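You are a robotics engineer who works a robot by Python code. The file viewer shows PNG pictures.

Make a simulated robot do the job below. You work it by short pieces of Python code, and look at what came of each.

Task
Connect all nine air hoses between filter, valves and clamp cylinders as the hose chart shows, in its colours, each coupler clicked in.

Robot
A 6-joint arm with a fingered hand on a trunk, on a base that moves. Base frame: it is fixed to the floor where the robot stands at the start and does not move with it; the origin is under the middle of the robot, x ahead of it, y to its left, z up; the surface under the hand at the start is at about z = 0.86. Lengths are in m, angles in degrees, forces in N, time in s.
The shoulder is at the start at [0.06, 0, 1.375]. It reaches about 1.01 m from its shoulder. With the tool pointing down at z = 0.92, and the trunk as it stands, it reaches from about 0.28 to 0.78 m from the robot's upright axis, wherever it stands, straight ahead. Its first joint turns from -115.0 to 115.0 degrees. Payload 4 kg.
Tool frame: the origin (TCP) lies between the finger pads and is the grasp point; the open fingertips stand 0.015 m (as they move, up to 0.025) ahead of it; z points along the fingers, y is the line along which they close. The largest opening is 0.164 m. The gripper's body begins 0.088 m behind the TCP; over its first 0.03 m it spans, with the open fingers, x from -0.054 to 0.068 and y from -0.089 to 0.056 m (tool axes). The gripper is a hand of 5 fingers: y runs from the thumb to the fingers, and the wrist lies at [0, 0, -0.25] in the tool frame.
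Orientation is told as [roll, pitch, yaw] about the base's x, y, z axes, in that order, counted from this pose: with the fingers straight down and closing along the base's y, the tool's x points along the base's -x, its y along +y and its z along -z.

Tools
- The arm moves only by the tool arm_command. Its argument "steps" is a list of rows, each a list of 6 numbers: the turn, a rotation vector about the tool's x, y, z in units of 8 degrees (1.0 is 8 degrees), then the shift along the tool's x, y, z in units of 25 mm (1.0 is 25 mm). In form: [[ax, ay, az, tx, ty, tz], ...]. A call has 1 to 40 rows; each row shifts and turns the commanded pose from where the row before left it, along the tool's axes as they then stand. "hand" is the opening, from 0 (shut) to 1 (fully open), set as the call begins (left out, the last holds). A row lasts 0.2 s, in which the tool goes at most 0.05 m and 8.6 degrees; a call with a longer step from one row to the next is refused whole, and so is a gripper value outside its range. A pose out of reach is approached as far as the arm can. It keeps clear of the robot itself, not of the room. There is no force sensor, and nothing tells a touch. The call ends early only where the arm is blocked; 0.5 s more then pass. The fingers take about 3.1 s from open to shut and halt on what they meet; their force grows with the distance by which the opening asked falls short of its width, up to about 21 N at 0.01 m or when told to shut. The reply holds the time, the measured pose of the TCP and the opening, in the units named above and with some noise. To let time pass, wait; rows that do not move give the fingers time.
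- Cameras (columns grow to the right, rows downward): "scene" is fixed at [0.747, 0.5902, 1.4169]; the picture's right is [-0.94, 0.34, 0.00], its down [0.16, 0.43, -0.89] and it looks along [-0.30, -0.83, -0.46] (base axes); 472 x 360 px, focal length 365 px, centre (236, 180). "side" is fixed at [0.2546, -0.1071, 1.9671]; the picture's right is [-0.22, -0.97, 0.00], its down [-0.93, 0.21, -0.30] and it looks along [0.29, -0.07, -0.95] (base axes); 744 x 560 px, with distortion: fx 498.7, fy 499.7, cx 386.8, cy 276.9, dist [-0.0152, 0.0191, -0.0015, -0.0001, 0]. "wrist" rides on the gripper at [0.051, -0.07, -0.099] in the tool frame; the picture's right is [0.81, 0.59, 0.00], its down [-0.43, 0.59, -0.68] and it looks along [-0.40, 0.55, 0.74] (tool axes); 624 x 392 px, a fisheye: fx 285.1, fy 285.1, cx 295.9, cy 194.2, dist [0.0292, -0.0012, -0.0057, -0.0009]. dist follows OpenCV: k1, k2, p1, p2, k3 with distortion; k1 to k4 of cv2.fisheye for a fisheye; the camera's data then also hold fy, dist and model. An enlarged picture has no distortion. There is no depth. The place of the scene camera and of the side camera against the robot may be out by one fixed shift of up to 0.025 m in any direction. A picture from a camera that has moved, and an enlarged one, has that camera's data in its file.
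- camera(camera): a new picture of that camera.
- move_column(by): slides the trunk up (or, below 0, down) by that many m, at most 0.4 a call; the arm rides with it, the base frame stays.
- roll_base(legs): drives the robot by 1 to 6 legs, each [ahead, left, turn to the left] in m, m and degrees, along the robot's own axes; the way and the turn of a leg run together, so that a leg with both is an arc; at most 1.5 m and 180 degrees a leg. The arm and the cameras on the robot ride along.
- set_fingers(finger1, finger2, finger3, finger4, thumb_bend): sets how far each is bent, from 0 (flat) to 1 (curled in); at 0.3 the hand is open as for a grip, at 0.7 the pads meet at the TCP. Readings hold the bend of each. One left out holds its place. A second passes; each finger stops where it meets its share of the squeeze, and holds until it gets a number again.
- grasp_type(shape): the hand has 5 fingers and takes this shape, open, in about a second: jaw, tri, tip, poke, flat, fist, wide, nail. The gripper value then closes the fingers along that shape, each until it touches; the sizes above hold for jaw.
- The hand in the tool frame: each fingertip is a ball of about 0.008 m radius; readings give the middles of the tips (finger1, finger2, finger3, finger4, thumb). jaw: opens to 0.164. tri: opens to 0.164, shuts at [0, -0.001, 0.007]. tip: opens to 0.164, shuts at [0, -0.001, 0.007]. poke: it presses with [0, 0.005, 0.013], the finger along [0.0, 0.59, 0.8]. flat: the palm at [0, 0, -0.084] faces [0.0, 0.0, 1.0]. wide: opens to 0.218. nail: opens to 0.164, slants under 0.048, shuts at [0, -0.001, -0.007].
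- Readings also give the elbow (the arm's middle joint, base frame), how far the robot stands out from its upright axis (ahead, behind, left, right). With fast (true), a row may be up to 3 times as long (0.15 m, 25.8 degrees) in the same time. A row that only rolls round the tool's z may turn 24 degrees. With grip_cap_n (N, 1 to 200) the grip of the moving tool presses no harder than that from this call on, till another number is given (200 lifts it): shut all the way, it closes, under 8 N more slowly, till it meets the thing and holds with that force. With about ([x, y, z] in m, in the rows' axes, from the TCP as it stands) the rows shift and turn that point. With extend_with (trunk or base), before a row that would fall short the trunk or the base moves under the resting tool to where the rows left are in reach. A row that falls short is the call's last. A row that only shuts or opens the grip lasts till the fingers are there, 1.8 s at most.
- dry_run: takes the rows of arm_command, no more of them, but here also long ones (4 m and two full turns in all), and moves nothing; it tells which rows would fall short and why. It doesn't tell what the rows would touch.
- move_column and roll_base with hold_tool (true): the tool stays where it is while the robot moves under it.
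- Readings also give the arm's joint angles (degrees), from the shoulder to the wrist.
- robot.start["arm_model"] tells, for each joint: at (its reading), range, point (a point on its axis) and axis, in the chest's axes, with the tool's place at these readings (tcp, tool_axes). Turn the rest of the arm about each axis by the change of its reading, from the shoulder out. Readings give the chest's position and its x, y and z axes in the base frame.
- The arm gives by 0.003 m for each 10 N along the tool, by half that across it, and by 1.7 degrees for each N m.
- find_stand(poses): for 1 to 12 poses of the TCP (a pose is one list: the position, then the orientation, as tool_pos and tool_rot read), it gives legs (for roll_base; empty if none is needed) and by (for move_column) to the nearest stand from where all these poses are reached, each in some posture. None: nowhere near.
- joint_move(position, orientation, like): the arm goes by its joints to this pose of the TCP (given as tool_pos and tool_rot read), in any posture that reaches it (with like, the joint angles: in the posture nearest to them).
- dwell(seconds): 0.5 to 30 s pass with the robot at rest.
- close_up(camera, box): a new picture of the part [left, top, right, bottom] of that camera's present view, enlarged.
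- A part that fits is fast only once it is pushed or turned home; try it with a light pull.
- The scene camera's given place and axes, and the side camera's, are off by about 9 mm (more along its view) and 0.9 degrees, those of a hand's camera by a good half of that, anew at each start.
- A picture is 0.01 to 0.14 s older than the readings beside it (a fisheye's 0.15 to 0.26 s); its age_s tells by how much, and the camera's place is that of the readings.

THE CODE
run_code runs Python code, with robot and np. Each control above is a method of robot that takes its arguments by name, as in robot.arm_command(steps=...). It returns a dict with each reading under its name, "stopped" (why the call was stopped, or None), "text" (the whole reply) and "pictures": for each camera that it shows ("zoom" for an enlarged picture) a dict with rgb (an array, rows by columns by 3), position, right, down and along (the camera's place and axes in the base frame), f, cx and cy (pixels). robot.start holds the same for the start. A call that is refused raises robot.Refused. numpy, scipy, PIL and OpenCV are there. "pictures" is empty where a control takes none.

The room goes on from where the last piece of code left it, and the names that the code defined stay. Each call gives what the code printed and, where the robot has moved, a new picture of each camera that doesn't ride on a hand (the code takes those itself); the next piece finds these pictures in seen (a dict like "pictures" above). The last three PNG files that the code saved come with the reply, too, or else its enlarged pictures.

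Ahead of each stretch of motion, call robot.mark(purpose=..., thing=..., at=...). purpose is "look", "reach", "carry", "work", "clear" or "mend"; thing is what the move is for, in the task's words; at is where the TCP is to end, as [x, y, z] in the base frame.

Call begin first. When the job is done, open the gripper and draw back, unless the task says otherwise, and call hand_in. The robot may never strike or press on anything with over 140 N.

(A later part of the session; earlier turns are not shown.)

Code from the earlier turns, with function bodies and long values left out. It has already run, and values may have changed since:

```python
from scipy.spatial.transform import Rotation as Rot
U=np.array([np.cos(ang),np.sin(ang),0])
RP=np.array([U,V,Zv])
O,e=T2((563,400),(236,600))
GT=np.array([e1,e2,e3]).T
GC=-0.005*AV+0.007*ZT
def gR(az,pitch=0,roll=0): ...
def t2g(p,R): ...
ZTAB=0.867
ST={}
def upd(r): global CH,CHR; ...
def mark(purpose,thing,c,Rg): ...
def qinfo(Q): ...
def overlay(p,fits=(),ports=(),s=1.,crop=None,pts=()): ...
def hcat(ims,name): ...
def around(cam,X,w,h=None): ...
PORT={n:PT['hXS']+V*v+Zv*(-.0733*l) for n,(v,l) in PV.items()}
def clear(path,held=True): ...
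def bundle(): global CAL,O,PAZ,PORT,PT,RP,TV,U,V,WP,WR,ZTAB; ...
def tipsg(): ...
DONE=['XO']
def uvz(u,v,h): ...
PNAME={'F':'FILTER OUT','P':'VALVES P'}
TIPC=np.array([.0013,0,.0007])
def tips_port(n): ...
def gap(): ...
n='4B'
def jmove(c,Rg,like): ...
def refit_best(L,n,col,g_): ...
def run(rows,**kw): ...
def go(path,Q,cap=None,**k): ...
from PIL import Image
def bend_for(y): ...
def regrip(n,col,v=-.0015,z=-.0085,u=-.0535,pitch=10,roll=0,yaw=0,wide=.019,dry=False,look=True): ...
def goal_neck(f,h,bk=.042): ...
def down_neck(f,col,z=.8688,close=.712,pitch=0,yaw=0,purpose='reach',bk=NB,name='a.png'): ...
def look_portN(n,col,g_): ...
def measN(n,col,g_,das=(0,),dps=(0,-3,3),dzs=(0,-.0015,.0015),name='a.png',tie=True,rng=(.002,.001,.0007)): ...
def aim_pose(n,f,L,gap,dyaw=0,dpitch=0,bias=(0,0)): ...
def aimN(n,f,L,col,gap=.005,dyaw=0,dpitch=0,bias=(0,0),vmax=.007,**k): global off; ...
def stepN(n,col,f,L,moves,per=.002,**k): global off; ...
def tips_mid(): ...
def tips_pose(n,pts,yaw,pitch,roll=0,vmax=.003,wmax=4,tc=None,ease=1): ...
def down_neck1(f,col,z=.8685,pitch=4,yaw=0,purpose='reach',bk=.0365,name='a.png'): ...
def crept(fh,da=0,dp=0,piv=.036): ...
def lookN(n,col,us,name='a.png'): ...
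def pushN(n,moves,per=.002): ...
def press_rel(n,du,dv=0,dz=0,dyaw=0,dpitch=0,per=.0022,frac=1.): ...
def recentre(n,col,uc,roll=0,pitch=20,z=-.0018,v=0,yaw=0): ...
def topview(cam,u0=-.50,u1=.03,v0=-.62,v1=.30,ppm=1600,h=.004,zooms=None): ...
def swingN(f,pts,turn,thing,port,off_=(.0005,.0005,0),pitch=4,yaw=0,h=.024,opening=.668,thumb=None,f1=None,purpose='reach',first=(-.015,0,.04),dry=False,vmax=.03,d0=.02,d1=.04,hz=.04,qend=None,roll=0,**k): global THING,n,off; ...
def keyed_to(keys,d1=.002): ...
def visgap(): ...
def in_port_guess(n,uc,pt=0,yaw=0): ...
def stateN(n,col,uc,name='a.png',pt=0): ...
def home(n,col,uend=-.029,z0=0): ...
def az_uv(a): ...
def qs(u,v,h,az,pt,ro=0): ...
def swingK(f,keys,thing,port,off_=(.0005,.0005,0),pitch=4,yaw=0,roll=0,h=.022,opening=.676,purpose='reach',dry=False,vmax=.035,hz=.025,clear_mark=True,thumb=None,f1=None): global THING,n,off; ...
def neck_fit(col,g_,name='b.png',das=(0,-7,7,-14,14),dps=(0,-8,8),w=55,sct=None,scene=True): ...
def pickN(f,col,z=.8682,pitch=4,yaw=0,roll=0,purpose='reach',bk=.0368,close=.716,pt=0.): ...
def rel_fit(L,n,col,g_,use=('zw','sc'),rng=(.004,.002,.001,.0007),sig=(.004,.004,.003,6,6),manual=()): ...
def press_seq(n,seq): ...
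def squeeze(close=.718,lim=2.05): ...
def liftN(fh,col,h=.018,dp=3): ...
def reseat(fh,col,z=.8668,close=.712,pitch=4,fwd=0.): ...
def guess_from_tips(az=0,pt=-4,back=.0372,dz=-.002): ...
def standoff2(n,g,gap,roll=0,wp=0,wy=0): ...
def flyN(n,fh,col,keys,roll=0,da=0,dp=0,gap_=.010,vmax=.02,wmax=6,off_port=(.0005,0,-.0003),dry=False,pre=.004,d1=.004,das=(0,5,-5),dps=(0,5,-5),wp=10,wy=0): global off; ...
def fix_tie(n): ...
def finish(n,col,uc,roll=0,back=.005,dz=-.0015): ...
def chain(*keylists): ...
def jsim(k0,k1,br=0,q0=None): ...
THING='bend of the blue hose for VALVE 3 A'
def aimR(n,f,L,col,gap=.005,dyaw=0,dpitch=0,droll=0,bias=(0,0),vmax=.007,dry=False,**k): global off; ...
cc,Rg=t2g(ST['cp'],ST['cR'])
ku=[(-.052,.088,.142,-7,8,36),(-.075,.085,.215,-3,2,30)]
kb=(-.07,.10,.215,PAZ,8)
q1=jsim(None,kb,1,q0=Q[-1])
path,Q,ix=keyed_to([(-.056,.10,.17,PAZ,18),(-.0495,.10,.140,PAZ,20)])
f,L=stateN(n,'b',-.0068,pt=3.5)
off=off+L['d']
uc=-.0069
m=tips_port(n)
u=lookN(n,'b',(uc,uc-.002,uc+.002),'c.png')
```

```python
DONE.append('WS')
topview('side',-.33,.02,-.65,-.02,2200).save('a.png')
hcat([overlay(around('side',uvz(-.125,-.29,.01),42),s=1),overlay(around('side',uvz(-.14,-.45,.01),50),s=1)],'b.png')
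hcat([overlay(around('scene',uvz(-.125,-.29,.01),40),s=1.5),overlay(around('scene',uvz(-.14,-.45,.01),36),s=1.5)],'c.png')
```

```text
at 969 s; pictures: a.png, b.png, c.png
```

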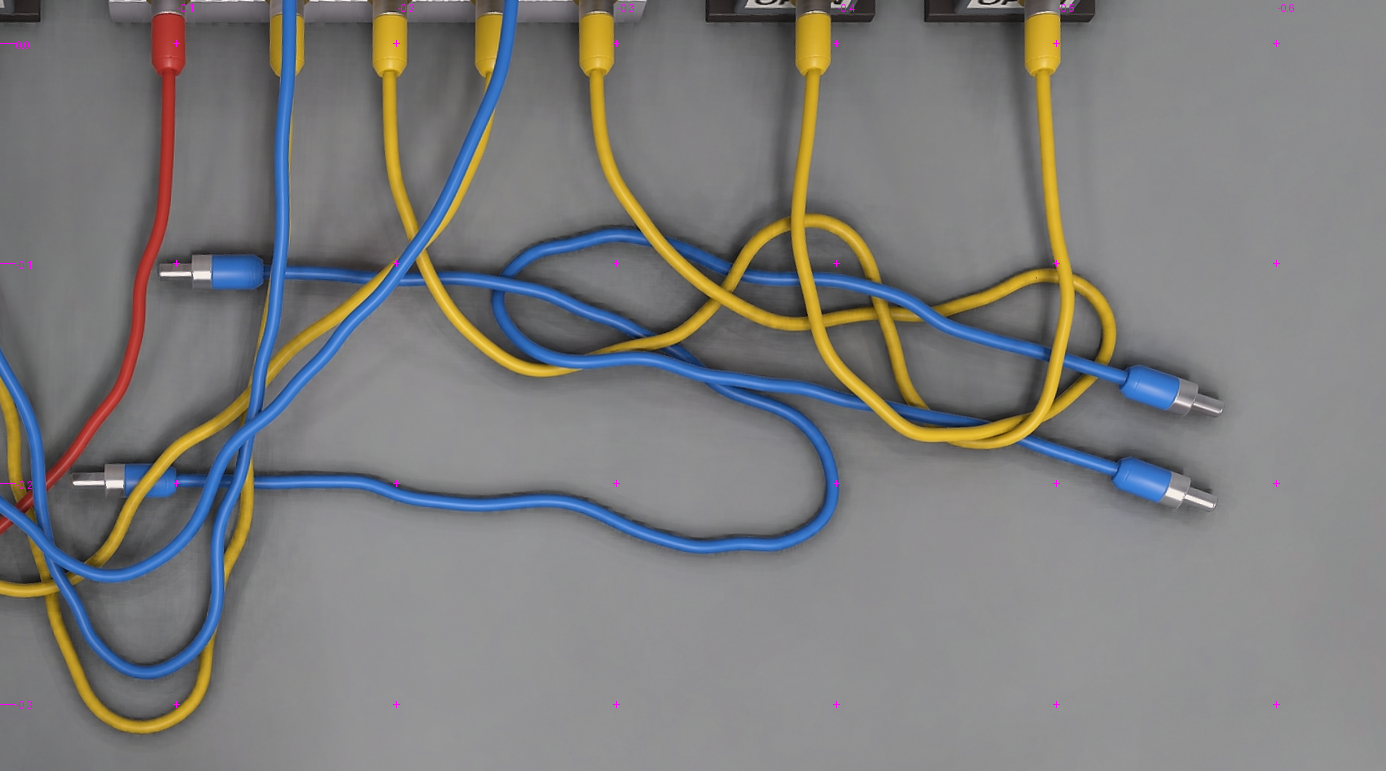

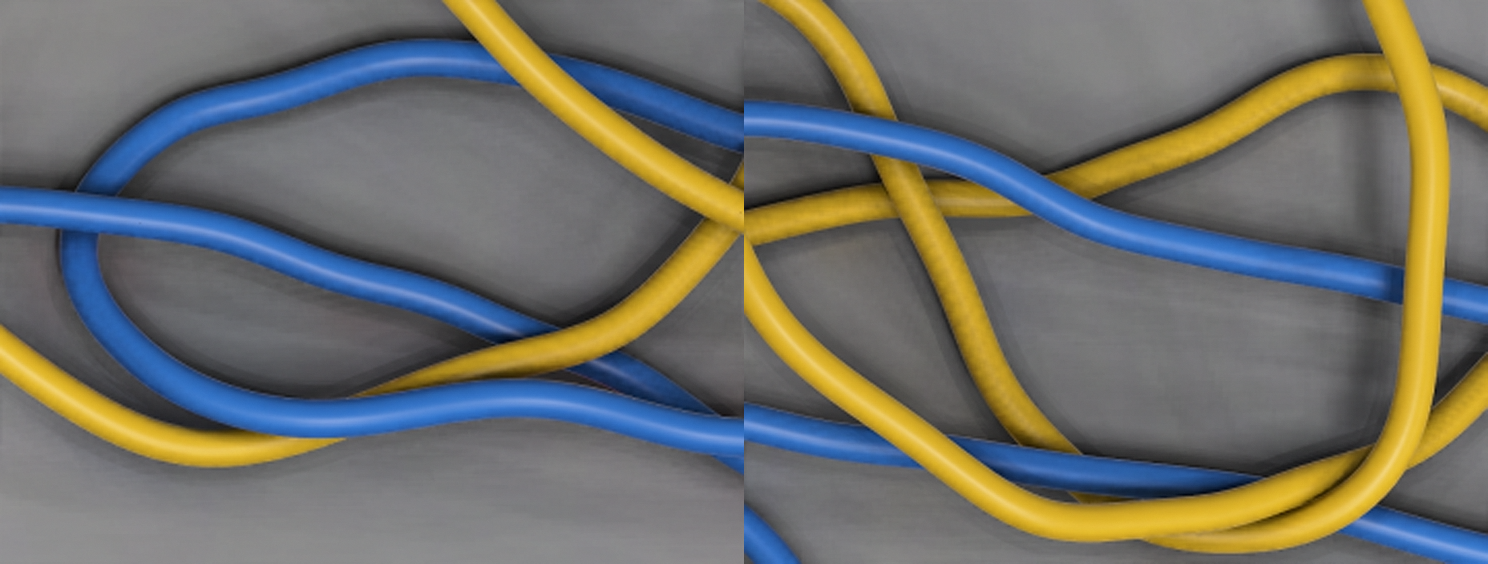

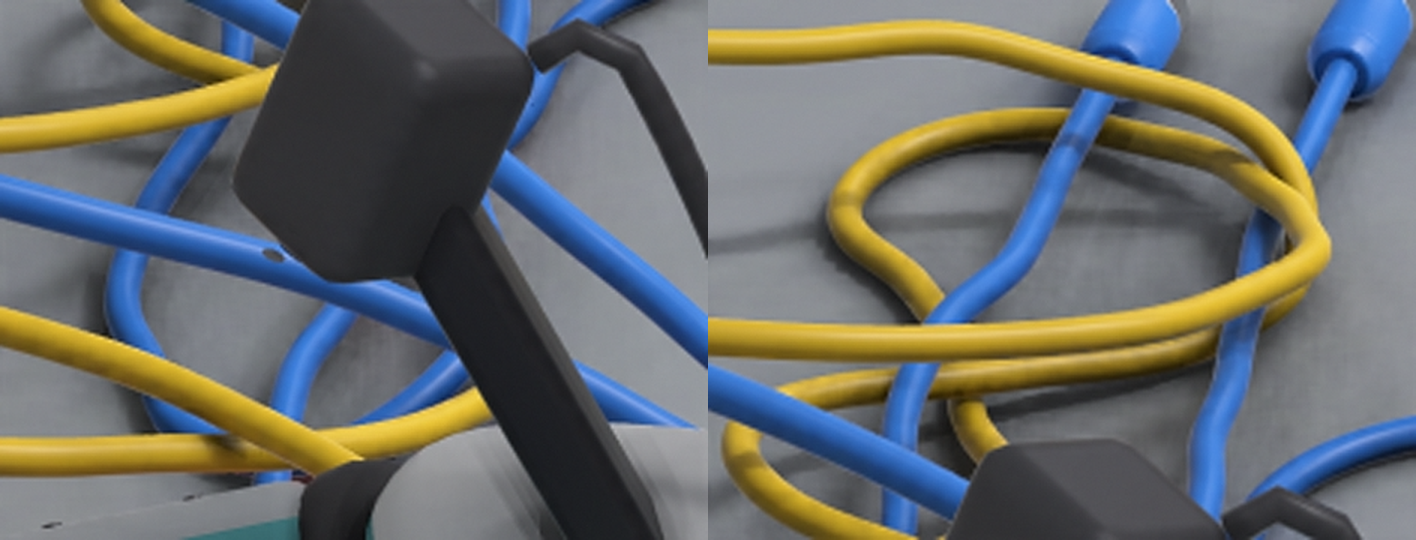

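```python
k1=[(-.06,.10,.17,-9,15,0),(-.15,-.05,.20,2,6,-3),(-.195,-.27,.14,28,-6,-10),(-.196,-.366,.06,42,-10,-14),(-.196,-.366,.033,43,-10,-14)]
k1b=[(-.196,-.366,.0125,43,-10,-14)]
k2=[(-.235,-.42,.0125,40,-10,-16),(-.45,-.625,.013,32,-10,-19)]
k3=[(-.44,-.615,.04,30,-10,-18),(-.28,-.46,.08,10,-10,-12),(-.142,-.362,.06,-8,-10,-6),(-.142,-.362,.011,-8,-10,-6)]
k4=[(-.22,-.335,.0105,-20,-10,-4),(-.37,-.17,.009,-45,-10,0),(-.44,.12,.009,-65,-10,0)]
o=chain(k1,k1b,k2,k3,k4)
for p,Q in o: clear(p,False)
```

```text
q min [ -13.   42.   85. -112.  -59.  139.] max [ 56.  71. 132.  24. -38. 158.] end [  56.   71.   85. -111.  -43.  158.] ok True
q min [  56.   71.   83. -111.  -43.  157.] max [  56.   74.   85. -111.  -43.  158.] end [  56.   74.   83. -111.  -43.  157.] ok True
q min [  56.   74.   61. -132.  -59.  151.] max [  91.   83.   83. -111.  -43.  157.] end [  91.   83.   61. -132.  -59.  157.] ok True
q min [  44.   60.   61. -132.  -59.  152.] max [ 91.  83. 104. -45. -25. 157.] end [ 44.  70.  95. -45. -26. 152.] ok True
q min [-52.  65.  95. -45. -60. 138.] max [ 44.  70. 136. 114. -26. 174.] end [-52.  66. 117. 114. -37. 148.] ok False
max u (mm) [ -25.  -43.  -71.  -99. -120. -130. -140. -149. -155. -156. -157.] worst -25
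min h (mm) [108. 158. 173. 182. 182. 167. 151. 135. 107.  68.  18.] worst 18
nose pitch [20, 14, 11, 8, 5, 2, -2, -5, -7, -9, -10]
max u (mm) [-157. -157. -157. -157. -157. -157. -157. -157. -157. -157. -157.] worst -157
min h (mm) [18. 16. 14. 12. 10.  8.  6.  4.  2. -0. -2.] worst -2
nose pitch [-10, -10, -10, -10, -10, -10, -10, -10, -10, -10, -10]
max u (mm) [-157. -178. -202. -227. -254. -280. -307. -333. -360. -386. -413.] worst -157
min h (mm) [-2. -3. -3. -3. -3. -4. -4. -4. -4. -4. -4.] worst -4
nose pitch [-10, -10, -10, -10, -10, -10, -10, -10, -10, -10, -10]
max u (mm) [-413. -389. -356. -323. -290. -257. -222. -187. -151. -117. -106.] worst -106
min h (mm) [-4. 24. 35. 44. 53. 60. 62. 59. 54. 41. -1.] worst -4
nose pitch [-10, -10, -10, -10, -10, -10, -10, -10, -10, -10, -10]
max u (mm) [-106. -157. -203. -241. -280. -316. -336. -350. -364. -378. -392.] worst -106
min h (mm) [-1. -1. -0. -0. -0. -0. -0. -0. -0. -0. -0.] worst -1
nose pitch [-10, -10, -10, -10, -10, -10, -10, -10, -10, -10, -10]
at 969 s; pictures: none, as the robot has not moved
```

```python
k1=[(-.06,.10,.17,-9,15,0),(-.15,-.05,.20,2,6,0),(-.195,-.27,.14,28,-6,-4),(-.196,-.366,.06,42,-10,-6),(-.196,-.366,.033,43,-10,-6)]
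k1b=[(-.196,-.366,.0115,43,-10,-6)]
k2=[(-.235,-.42,.0115,40,-10,-7),(-.452,-.627,.0132,32,-10,-11)]
o=chain(k1,k1b,k2)
for p,Q in o[1:]: clear(p,False)
mark('clear',THING+' at '+PNAME[n],uvz(*k1[0][:3]),gR(-9,15))
upd(robot.set_fingers(finger2=.678,finger4=.678))
THING='bend of the blue hose for VALVE 2 A and CLAMP Z SHUT'
path,Q,ix=keyed_to(k1); mark('reach',THING,uvz(*k1b[0][:3]),gR(43,-10,-6)); go(path,Q,vmax=.035,wmax=8); tipsg()
Image.fromarray(robot.camera(camera='wrist')['pictures']['wrist']['rgb']).resize((1248,784),Image.BICUBIC).save('a.png')
overlay(around('scene',uvz(-.19,-.366,.015),40),s=2).save('b.png')
```

```text
q min [ -13.   42.   80. -121.  -59.  139.] max [ 56.  72. 131.  24. -39. 174.] end [  56.   72.   80. -121.  -47.  173.] ok False
q min [  56.   72.   78. -121.  -47.  173.] max [  56.   76.   80. -121.  -46.  173.] end [  56.   76.   78. -121.  -46.  173.] ok False
q min [  56.   76.   54. -138.  -63.  167.] max [  90.   85.   78. -121.  -46.  173.] end [  90.   85.   54. -138.  -63.  169.] ok False
max u (mm) [-152. -152. -152. -152. -152. -152. -152. -152. -152. -152. -152.] worst -152
min h (mm) [21. 19. 17. 15. 13. 10.  8.  6.  4.  2. -0.] worst 0
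nose pitch [-10, -10, -10, -10, -10, -10, -10, -10, -10, -10, -10]
max u (mm) [-152. -173. -197. -222. -249. -276. -303. -330. -356. -383. -410.] worst -152
min h (mm) [-0. -1. -1. -1. -1. -1. -1. -1. -1. -1. -1.] worst -1
nose pitch [-10, -10, -10, -10, -10, -10, -10, -10, -10, -10, -10]
Traceback (most recent call last):
  File "code408", line 9, in <module>
    path,Q,ix=keyed_to(k1); mark('reach',THING,uvz(*k1b[0][:3]),gR(43,-10,-6)); go(path,Q,vmax=.035,wmax=8); tipsg()
                                                                                ~~^^^^^^^^^^^^^^^^^^^^^^^^^
  File "code241", line 12, in go
    assert np.all(Q>lo) and np.all(Q<hi),(Q.min(0),Q.max(0))
           ^^^^^^^^^^^^^^^^^^^^^^^^^^^^^
AssertionError: (array([ -12.7083,   41.5563,   80.5922, -121.3753,  -58.6574,  138.6366]), array([ 55.553 ,  72.3427, 131.384 ,  24.5566, -39.1125, 173.6601]))
at 970 s; pictures: scene, side
```

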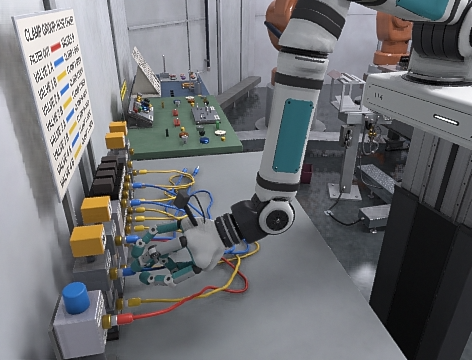

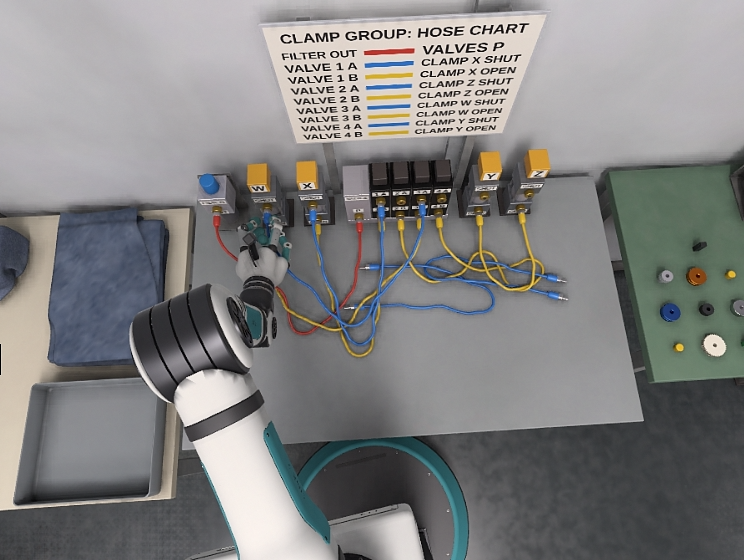

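```python
k1=[(-.06,.10,.17,-9,15,0),(-.15,-.05,.20,2,6,-2),(-.195,-.27,.14,28,-6,-8),(-.196,-.366,.06,42,-10,-10),(-.196,-.366,.035,43,-10,-10)]
k1b=[(-.196,-.366,.0130,43,-10,-10)]
k2=[(-.235,-.42,.0132,40,-10,-10),(-.452,-.627,.0143,32,-10,-13)]
o=chain(k1,k1b,k2)
for p,Q in o[1:]: clear(p,False)
path,Q,ix=keyed_to(k1); mark('reach',THING,uvz(*k1b[0][:3]),gR(43,-10,-10)); go(path,Q,vmax=.035,wmax=8); tipsg()
Image.fromarray(robot.camera(camera='wrist')['pictures']['wrist']['rgb']).resize((1248,784),Image.BICUBIC).save('a.png')
overlay(around('scene',uvz(-.19,-.366,.015),40),s=2).save('b.png')
```

```text
q min [ -13.   41.   83. -117.  -59.  139.] max [ 56.  71. 132.  25. -39. 166.] end [  56.   71.   83. -117.  -45.  166.] ok True
q min [  56.   71.   81. -117.  -45.  165.] max [  56.   74.   83. -116.  -44.  166.] end [  56.   74.   81. -116.  -44.  165.] ok True
q min [  56.   74.   57. -137.  -62.  164.] max [  90.   84.   81. -116.  -44.  166.] end [  90.   84.   57. -137.  -62.  166.] ok True
max u (mm) [-155. -155. -155. -155. -155. -155. -155. -155. -155. -155. -155.] worst -155
min h (mm) [22. 20. 17. 15. 13. 11.  8.  6.  4.  2. -0.] worst 0
nose pitch [-10, -10, -10, -10, -10, -10, -10, -10, -10, -10, -10]
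max u (mm) [-155. -175. -198. -224. -250. -277. -304. -331. -357. -384. -411.] worst -155
min h (mm) [-0. -0. -0. -0.  0.  0.  0.  0. -0. -0. -0.] worst 0
nose pitch [-10, -10, -10, -10, -10, -10, -10, -10, -10, -10, -10]
t 975.2 pinch [ 0.5076 -0.3736  0.8962] err(mm,g-frame) [-0.7  1.   0.3] rot [-0.08  0.09  0.02] q [  55.6   71.    83.9 -116.1  -44.4  165.2]
  f2 [ -0.1 -14.3  -0.2] f4 [-1.  13.5  1.3] [0.6, 0.67, 1.0, 0.67, 0.6]
at 975 s; pictures: scene, side, a.png, b.png
```

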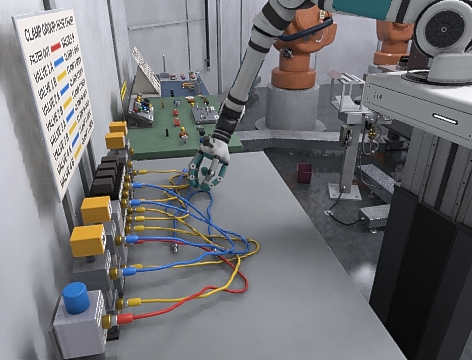

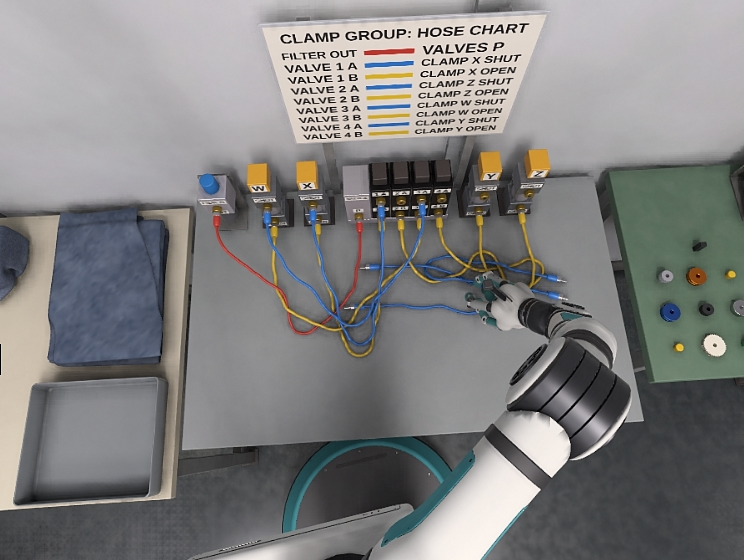

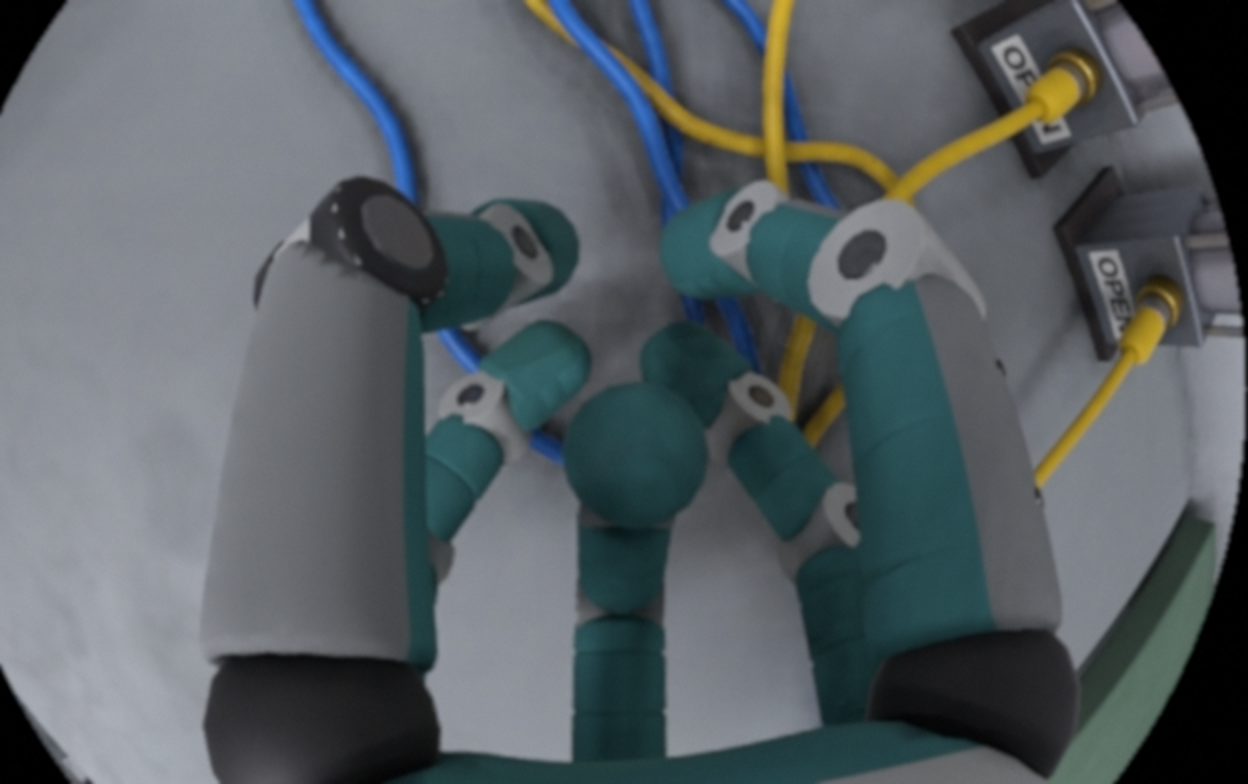

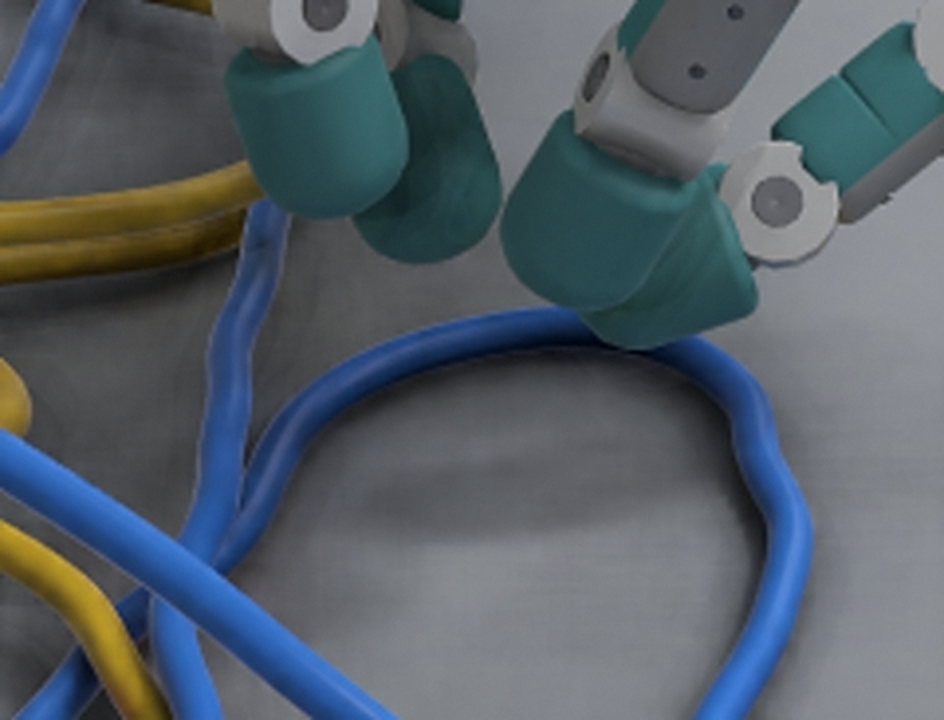

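```python
path,Q,ix=keyed_to(k1b); go(path,Q,vmax=.012,wmax=6,ease=1)
mark('work',THING+', drawn out from under the others',uvz(*k2[-1][:3]),gR(32,-10,-13))
path,Q,ix=keyed_to(k2); go(path,Q,vmax=.013,wmax=6); tipsg()
topview('side',-.52,.03,-.72,.0,1700).save('c.png')
```

```text
t 976.0 pinch [ 0.51   -0.3736  0.8747] err(mm,g-frame) [ 0.9 -0.7  0.8] rot [-0.06 -0.01  0.16] q [  55.5   74.3   81.3 -115.4  -44.1  164.4]
t 983.0 pinch [ 0.2129 -0.5887  0.8746] err(mm,g-frame) [ 0.1  0.5 -0.6] rot [ 0.16 -0.01 -0.05] q [  89.9   83.9   57.6 -136.6  -61.4  166. ]
  f2 [ -0.1 -14.3  -0.2] f4 [-0.9 12.2  1.4] [0.6, 0.67, 1.0, 0.67, 0.6]
at 983 s; pictures: scene, side, c.png
```

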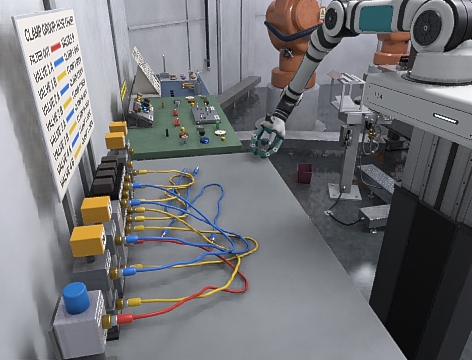

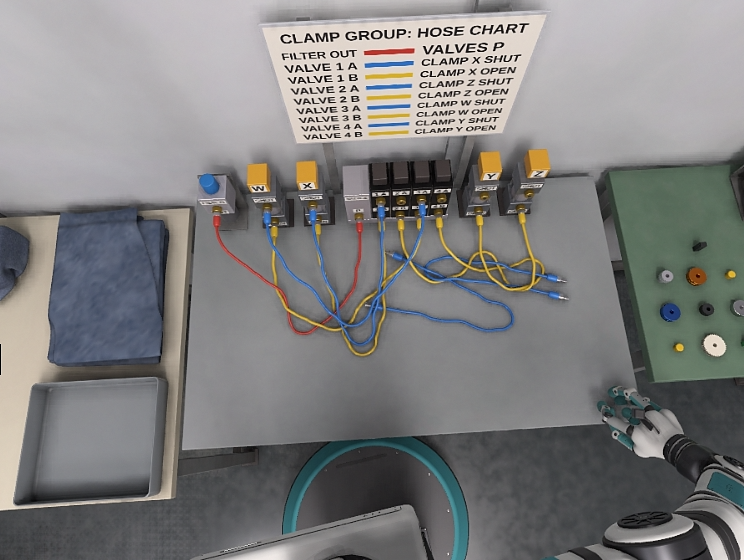

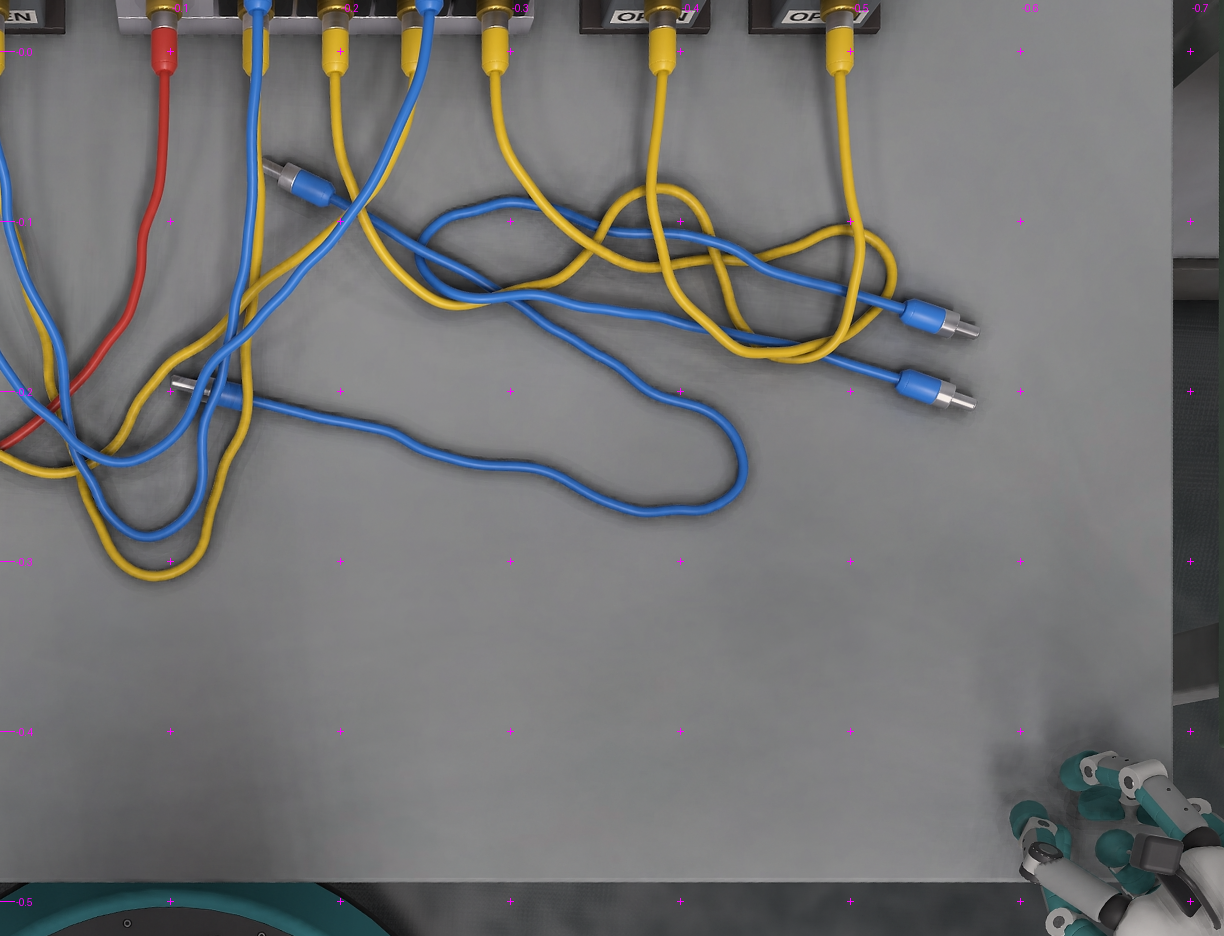

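```python
ku=[(-.44,-.61,.05,30,-10,-13),(-.37,-.53,.15,28,-14,-12)]
path,Q,ix=keyed_to(ku); qinfo(Q)
kb=(-.238,-.402,.13,40,-12)
q1=jsim(None,kb,0,q0=Q[-1])
```

```text
q min [  79.   54.   58. -136.  -61.  164.] max [  90.   84.   95. -128.  -47.  169.] end [  79.   54.   95. -128.  -47.  169.] ok True
[  79.   54.   95. -128.  -47.  169.] [60. 59. 88. 48. 51.  7.]
max u (mm) [-326. -291. -275. -277. -287. -286. -284. -275. -257. -234. -190.] worst -190
min h (mm) [136. 136. 138. 135. 126. 109.  92.  82.  81.  91. 121.] worst 80
nose pitch [-14, -17, -22, -28, -36, -43, -49, -49, -41, -28, -12]
[[-0.37  -0.53   0.15 ]
 [-0.325 -0.6    0.157]
 [-0.318 -0.657  0.159]
 [-0.336 -0.686  0.151]
 [-0.361 -0.678  0.131]
 [-0.372 -0.633  0.107]
 [-0.357 -0.561  0.091]
 [-0.31  -0.479  0.096]
 [-0.238 -0.407  0.13 ]]
at 983 s; pictures: none, as the robot has not moved
```

```python
ku=[(-.44,-.61,.05,30,-10,-13),(-.32,-.46,.15,15,-14,-13)]
path,Q,ix=keyed_to(ku); qinfo(Q)
kb=(-.238,-.402,.12,38,-12)
q1=jsim(None,kb,0,q0=Q[-1])
mark('mend',THING,uvz(-.238,-.402,.009),gR(40,-10))
go(path,Q,vmax=.035,wmax=8,ease=2)
r=jmove(uvz(*kb[:3]),gR(*kb[3:]),q1)
path,Q,ix=keyed_to([(-.238,-.402,.03,40,-10)]); qinfo(Q); go(path,Q,vmax=.025,wmax=8,ease=2); tipsg()
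Image.fromarray(robot.camera(camera='wrist')['pictures']['wrist']['rgb']).save('a.png')
overlay(around('scene',uvz(-.235,-.402,.015),40),s=1.6).save('b.png')
```

```text
q min [  70.   47.   58. -136.  -61.  160.] max [  90.   84.  111. -102.  -34.  166.] end [  70.   47.  111. -102.  -34.  161.] ok True
[  70.   47.  111. -102.  -34.  161.] [60. 60. 89. 50. 50.  7.]
max u (mm) [-277. -268. -272. -277. -279. -281. -279. -269. -253. -232. -193.] worst -193
min h (mm) [136. 127. 119. 109.  98.  85.  75.  72.  71.  82. 108.] worst 71
nose pitch [-14, -19, -25, -33, -40, -46, -49, -46, -37, -25, -12]
[[-0.32  -0.46   0.15 ]
 [-0.312 -0.528  0.143]
 [-0.327 -0.575  0.134]
 [-0.352 -0.594  0.12 ]
 [-0.372 -0.583  0.102]
 [-0.375 -0.547  0.087]
 [-0.354 -0.496  0.08 ]
 [-0.308 -0.442  0.088]
 [-0.242 -0.399  0.117]]
t 985.4 pinch [ 0.3707 -0.4468  1.0118] err(mm,g-frame) [-0.6 -0.7  0.5] rot [-0.06  0.09  0.09] q [  69.5   46.9  111.  -102.1  -33.8  161. ]
t 990.4 None err [ 1.5 -0.9 -0.6] [0.04 0.21 0.04] [59.8 59.5 88.9 49.6 49.6  7.1] [ 0.0012 -0.0009  1.3721]
q min [60. 60. 78. 50. 50.  1.] max [61. 74. 89. 52. 50.  7.] end [61. 74. 78. 52. 50.  1.] ok True
t 992.5 pinch [ 0.4614 -0.4025  0.8914] err(mm,g-frame) [-0.1  0.   0.4] rot [0.04 0.14 0.08] q [60.5 73.2 78.6 51.9 50.   1.4]
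  f2 [ -0.1 -14.3  -0.2] f4 [-0.9 12.2  1.4] [0.6, 0.67, 1.0, 0.67, 0.6]
at 993 s; pictures: scene, side, a.png, b.png
```

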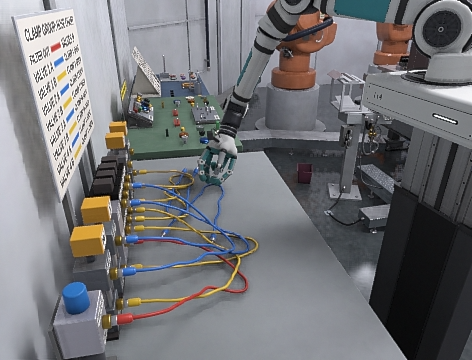

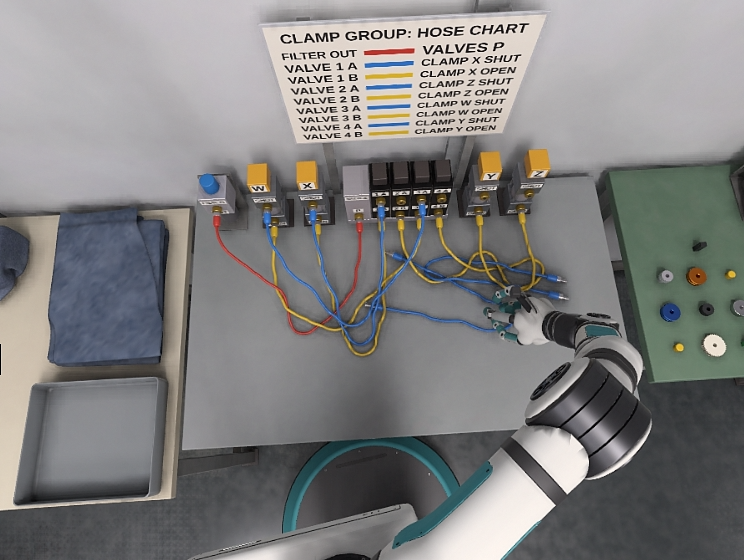

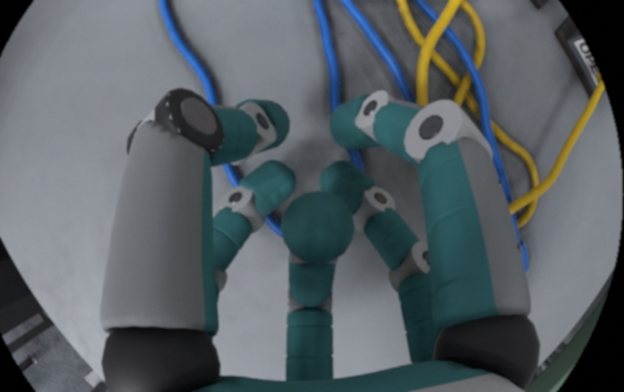

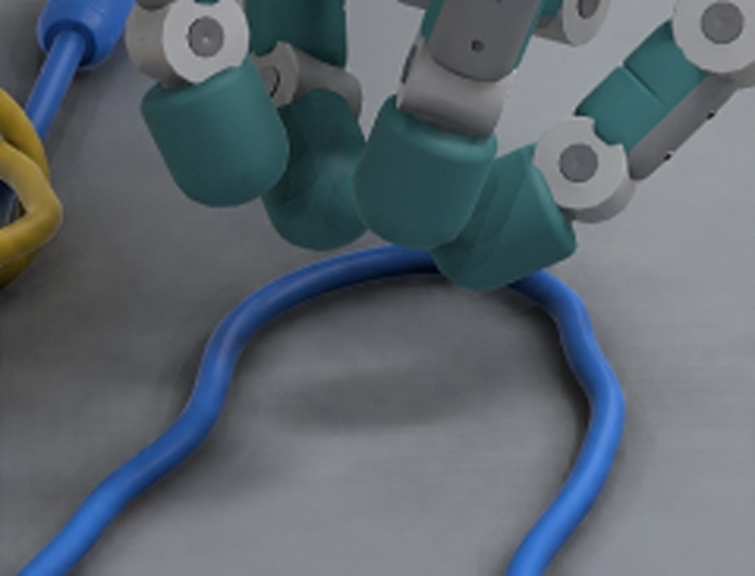

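```python
print(np.round((ST['tips']-GC)@GT*1000,1))
k1b=[(-.238,-.402,.0085,40,-17)]
k2=[(-.27,-.445,.0082,38,-18),(-.35,-.523,.0082,35,-18)]
k3=[(-.452,-.627,.0082,32,-18)]
o=chain(k1b,k2,k3)
for p,Q in o[1:2]: clear(p,False)
path,Q,ix=keyed_to(k1b); go(path,Q,vmax=.012,wmax=6,ease=1)
mark('mend',THING+', drawn out from under the others',uvz(*k3[-1][:3]),gR(32,-18))
path,Q,ix=keyed_to(k2); go(path,Q,vmax=.013,wmax=6,ease=2); tipsg()
topview('side',-.52,.03,-.72,.0,1700).save('c.png')
```

```text
[[ 18.5 -17.2  20.5]
 [ -0.1 -14.3  -0.2]
 [-22.2  -0.5  56. ]
 [ -0.9  12.2   1.4]
 [ 18.7  17.1  21.8]]
q min [58. 74. 78. 48. 43.  1.] max [61. 74. 79. 52. 50.  6.] end [58. 74. 79. 48. 43.  6.] ok True
q min [58. 74. 72. 39. 43.  5.] max [74. 76. 79. 48. 49.  6.] end [74. 76. 72. 39. 49.  5.] ok True
q min [74. 76. 53. 30. 49.  5.] max [86. 85. 72. 39. 61.  7.] end [86. 85. 53. 30. 61.  7.] ok True
max u (mm) [-186. -195. -205. -215. -227. -238. -250. -262. -274. -286. -298.] worst -186
min h (mm) [-1. -1. -1. -1. -1. -1. -1. -1. -1. -1. -1.] worst -1
nose pitch [-17, -17, -18, -18, -18, -18, -18, -18, -18, -18, -18]
t 993.4 pinch [ 0.462  -0.402   0.8697] err(mm,g-frame) [ 0.6 -0.   0.4] rot [ 0.24 -0.16  0.04] q [58.  73.7 78.8 48.  43.6  5.8]
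t 996.7 pinch [ 0.3303 -0.5031  0.869 ] err(mm,g-frame) [-0.3  0.5 -0.3] rot [ 0.03 -0.    0.26] q [73.6 76.1 72.1 38.5 49.4  5.1]
  f2 [ -0.1 -13.2   1.3] f4 [ 0.1 13.1  2. ] [0.6, 0.67, 1.0, 0.68, 0.6]
at 1000 s; pictures: scene, side, c.png
```

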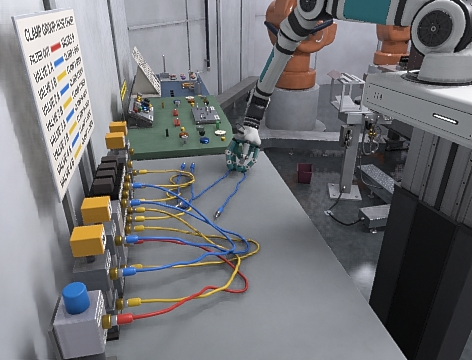

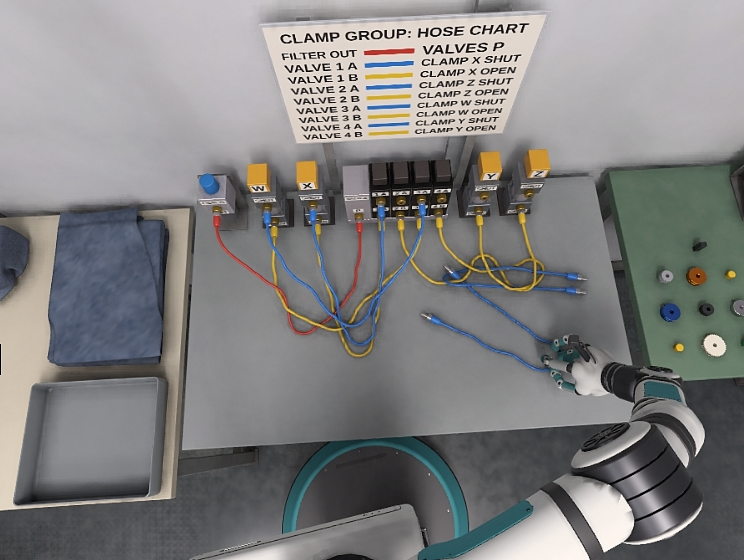

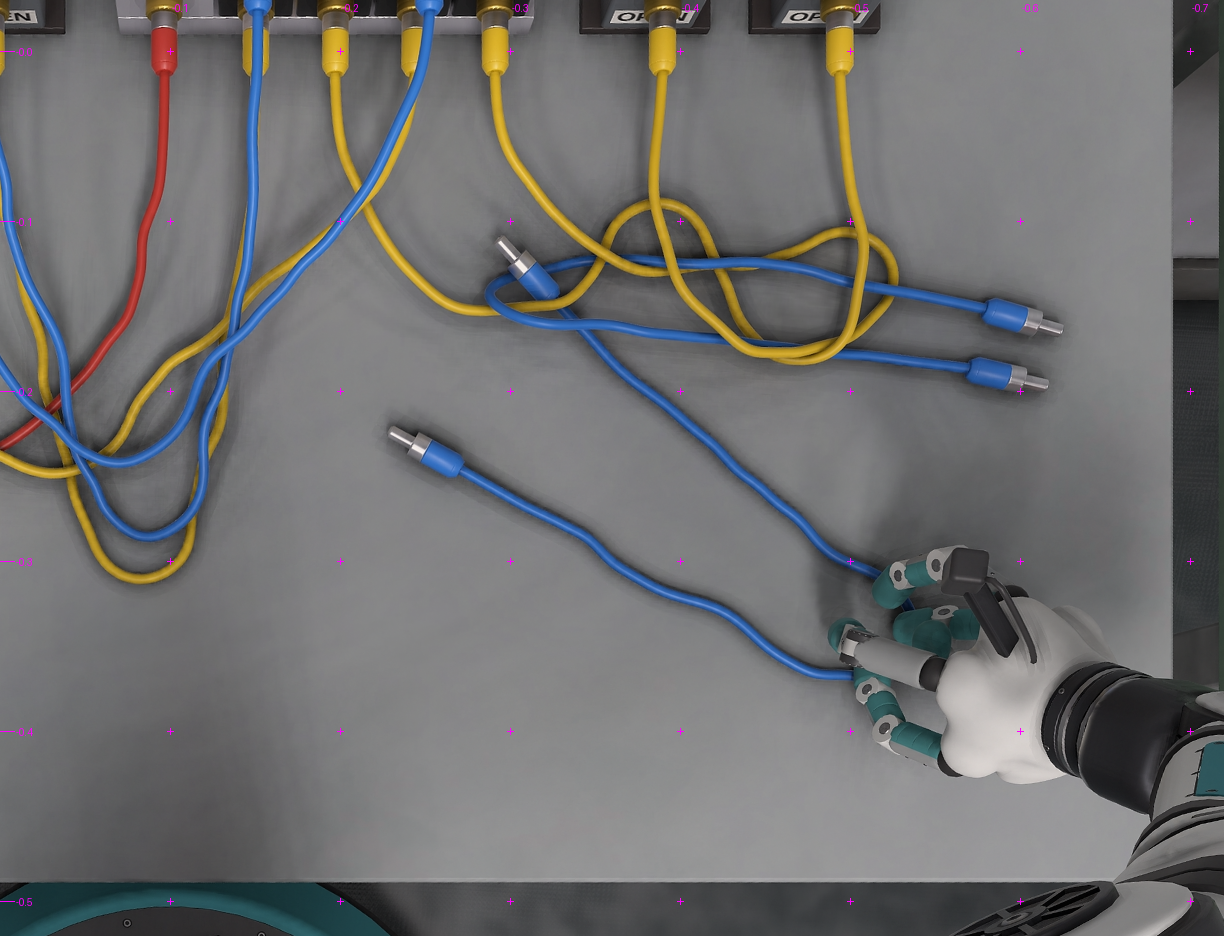

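```python
path,Q,ix=keyed_to(k3); go(path,Q,vmax=.012,wmax=6,ease=2); tipsg()
topview('side',-.52,.03,-.72,.0,1700).save('c.png')
hcat([overlay(around('side',uvz(-.17,-.37,.01),55),s=1),overlay(around('scene',uvz(-.17,-.37,.01),45),s=1.5)],'b.png')
```

```text
t 1003.9 pinch [ 0.2131 -0.5881  0.8696] err(mm,g-frame) [0.3 0.7 0.5] rot [ 0.19 -0.11  0.38] q [85.9 84.2 53.5 30.2 61.3  6.7]
  f2 [ -0.3 -13.6   1.7] f4 [-0.2 12.6  2.1] [0.6, 0.68, 1.0, 0.68, 0.6]
at 1005 s; pictures: scene, side, c.png, b.png
```

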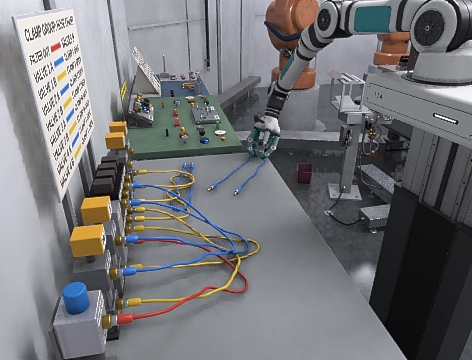

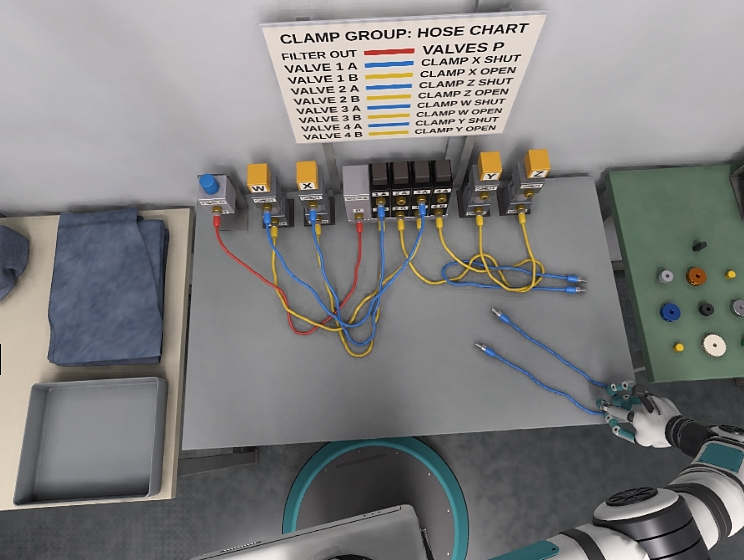

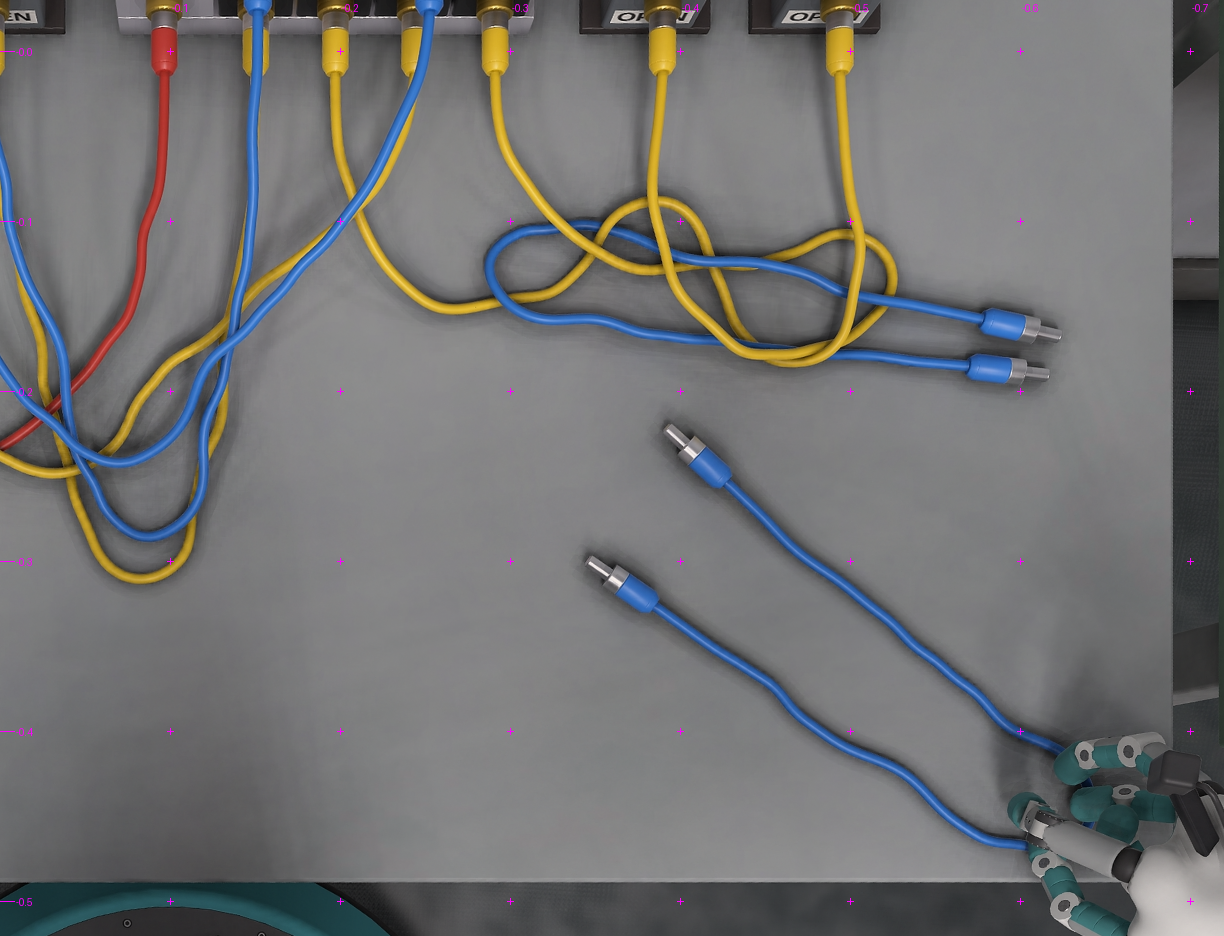

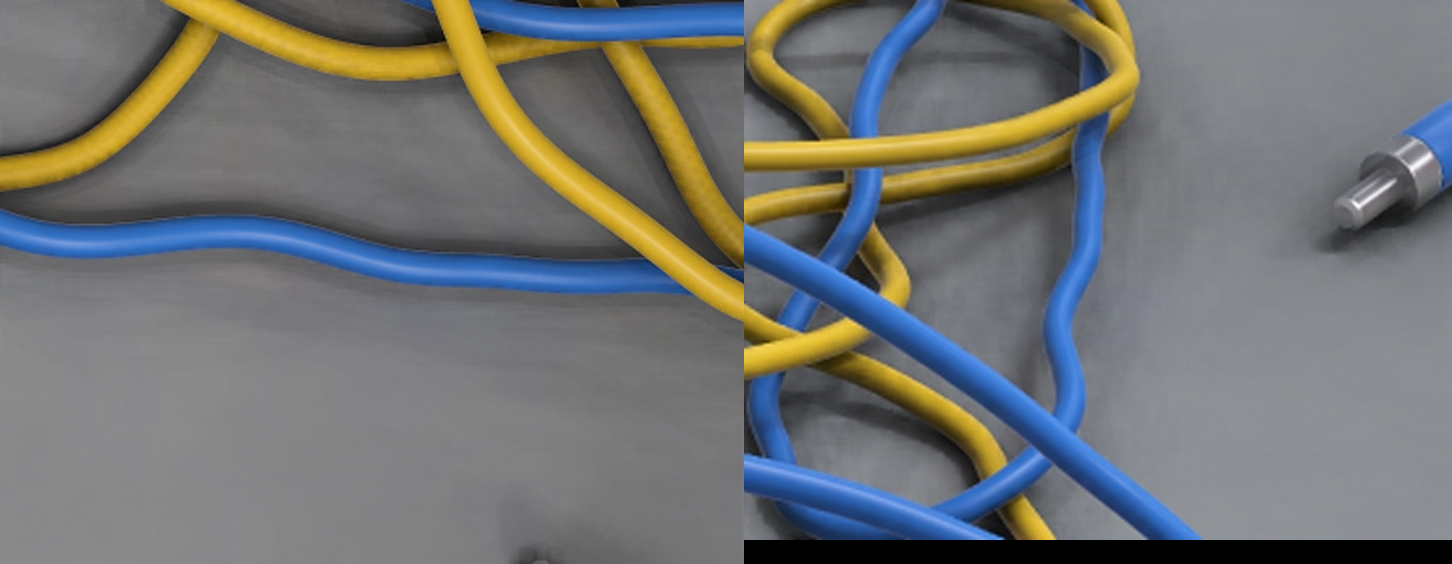

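```python
k1=[(-.445,-.62,.04,30,-18),(-.29,-.48,.085,12,-16),(-.147,-.364,.06,-8,-18),(-.147,-.364,.032,-10,-19)]
k1b=[(-.147,-.364,.0083,-10,-20)]
k2=[(-.19,-.345,.0082,-6,-20),(-.29,-.275,.0082,15,-20)]
k3=[(-.42,-.16,.0082,42,-20),(-.455,0.0,.0082,62,-20)]
k4=[(-.455,.20,.0082,80,-20)]
o=chain(k1,k1b,k2,k3,k4)
for p,Q in o: clear(p,False)
```

```text
q min [43. 60. 54. 30. 16.  7.] max [ 86.  84.  98. 102.  61.  12.] end [ 43.  66.  93. 102.  16.  12.] ok True
q min [ 43.  66.  90. 101.  15.  12.] max [ 43.  69.  93. 102.  16.  13.] end [ 43.  69.  90. 101.  15.  13.] ok True
q min [ 43.  63.  90. 101.  15. -29.] max [ 49.  69. 114. 115.  27.  13.] end [ 49.  63. 114. 110.  27. -29.] ok True
q min [ 20.  62. 114. 109.  27. -75.] max [ 50.  65. 138. 132.  38. -29.] end [ 20.  65. 138. 132.  38. -75.] ok True
q min [-23.  62. 129. 132.  35. -75.] max [ 20.  65. 138. 138.  40. -52.] end [-23.  62. 129. 137.  35. -52.] ok True
max u (mm) [-400. -382. -351. -320. -288. -257. -224. -191. -159. -122.  -98.] worst -98
min h (mm) [-1. 30. 43. 53. 62. 70. 71. 66. 60. 53. 23.] worst -1
nose pitch [-18, -18, -18, -17, -16, -16, -16, -16, -17, -18, -19]
max u (mm) [-98. -98. -97. -97. -97. -97. -96. -96. -96. -95. -95.] worst -95
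min h (mm) [23. 21. 18. 16. 13. 11.  9.  6.  4.  2. -1.] worst -1
nose pitch [-19, -19, -19, -19, -19, -20, -20, -20, -20, -20, -20]
max u (mm) [ -95. -110. -125. -140. -155. -169. -183. -197. -212. -226. -240.] worst -95
min h (mm) [-1. -1. -1. -1. -1. -1. -1. -1. -1. -1. -1.] worst -1
nose pitch [-20, -20, -20, -20, -20, -20, -20, -20, -20, -20, -20]
max u (mm) [-240. -263. -286. -310. -335. -356. -370. -379. -387. -394. -402.] worst -240
min h (mm) [-1. -1. -1. -1. -1. -1. -1. -1. -1. -1. -1.] worst -1
nose pitch [-20, -20, -20, -20, -20, -20, -20, -20, -20, -20, -20]
max u (mm) [-402. -403. -403. -401. -400. -399. -397. -396. -395. -394. -393.] worst -393
min h (mm) [-1. -1. -1. -1. -1. -1. -1. -1. -1. -1. -1.] worst -1
nose pitch [-20, -20, -20, -20, -20, -20, -20, -20, -20, -20, -20]
at 1005 s; pictures: none, as the robot has not moved
```

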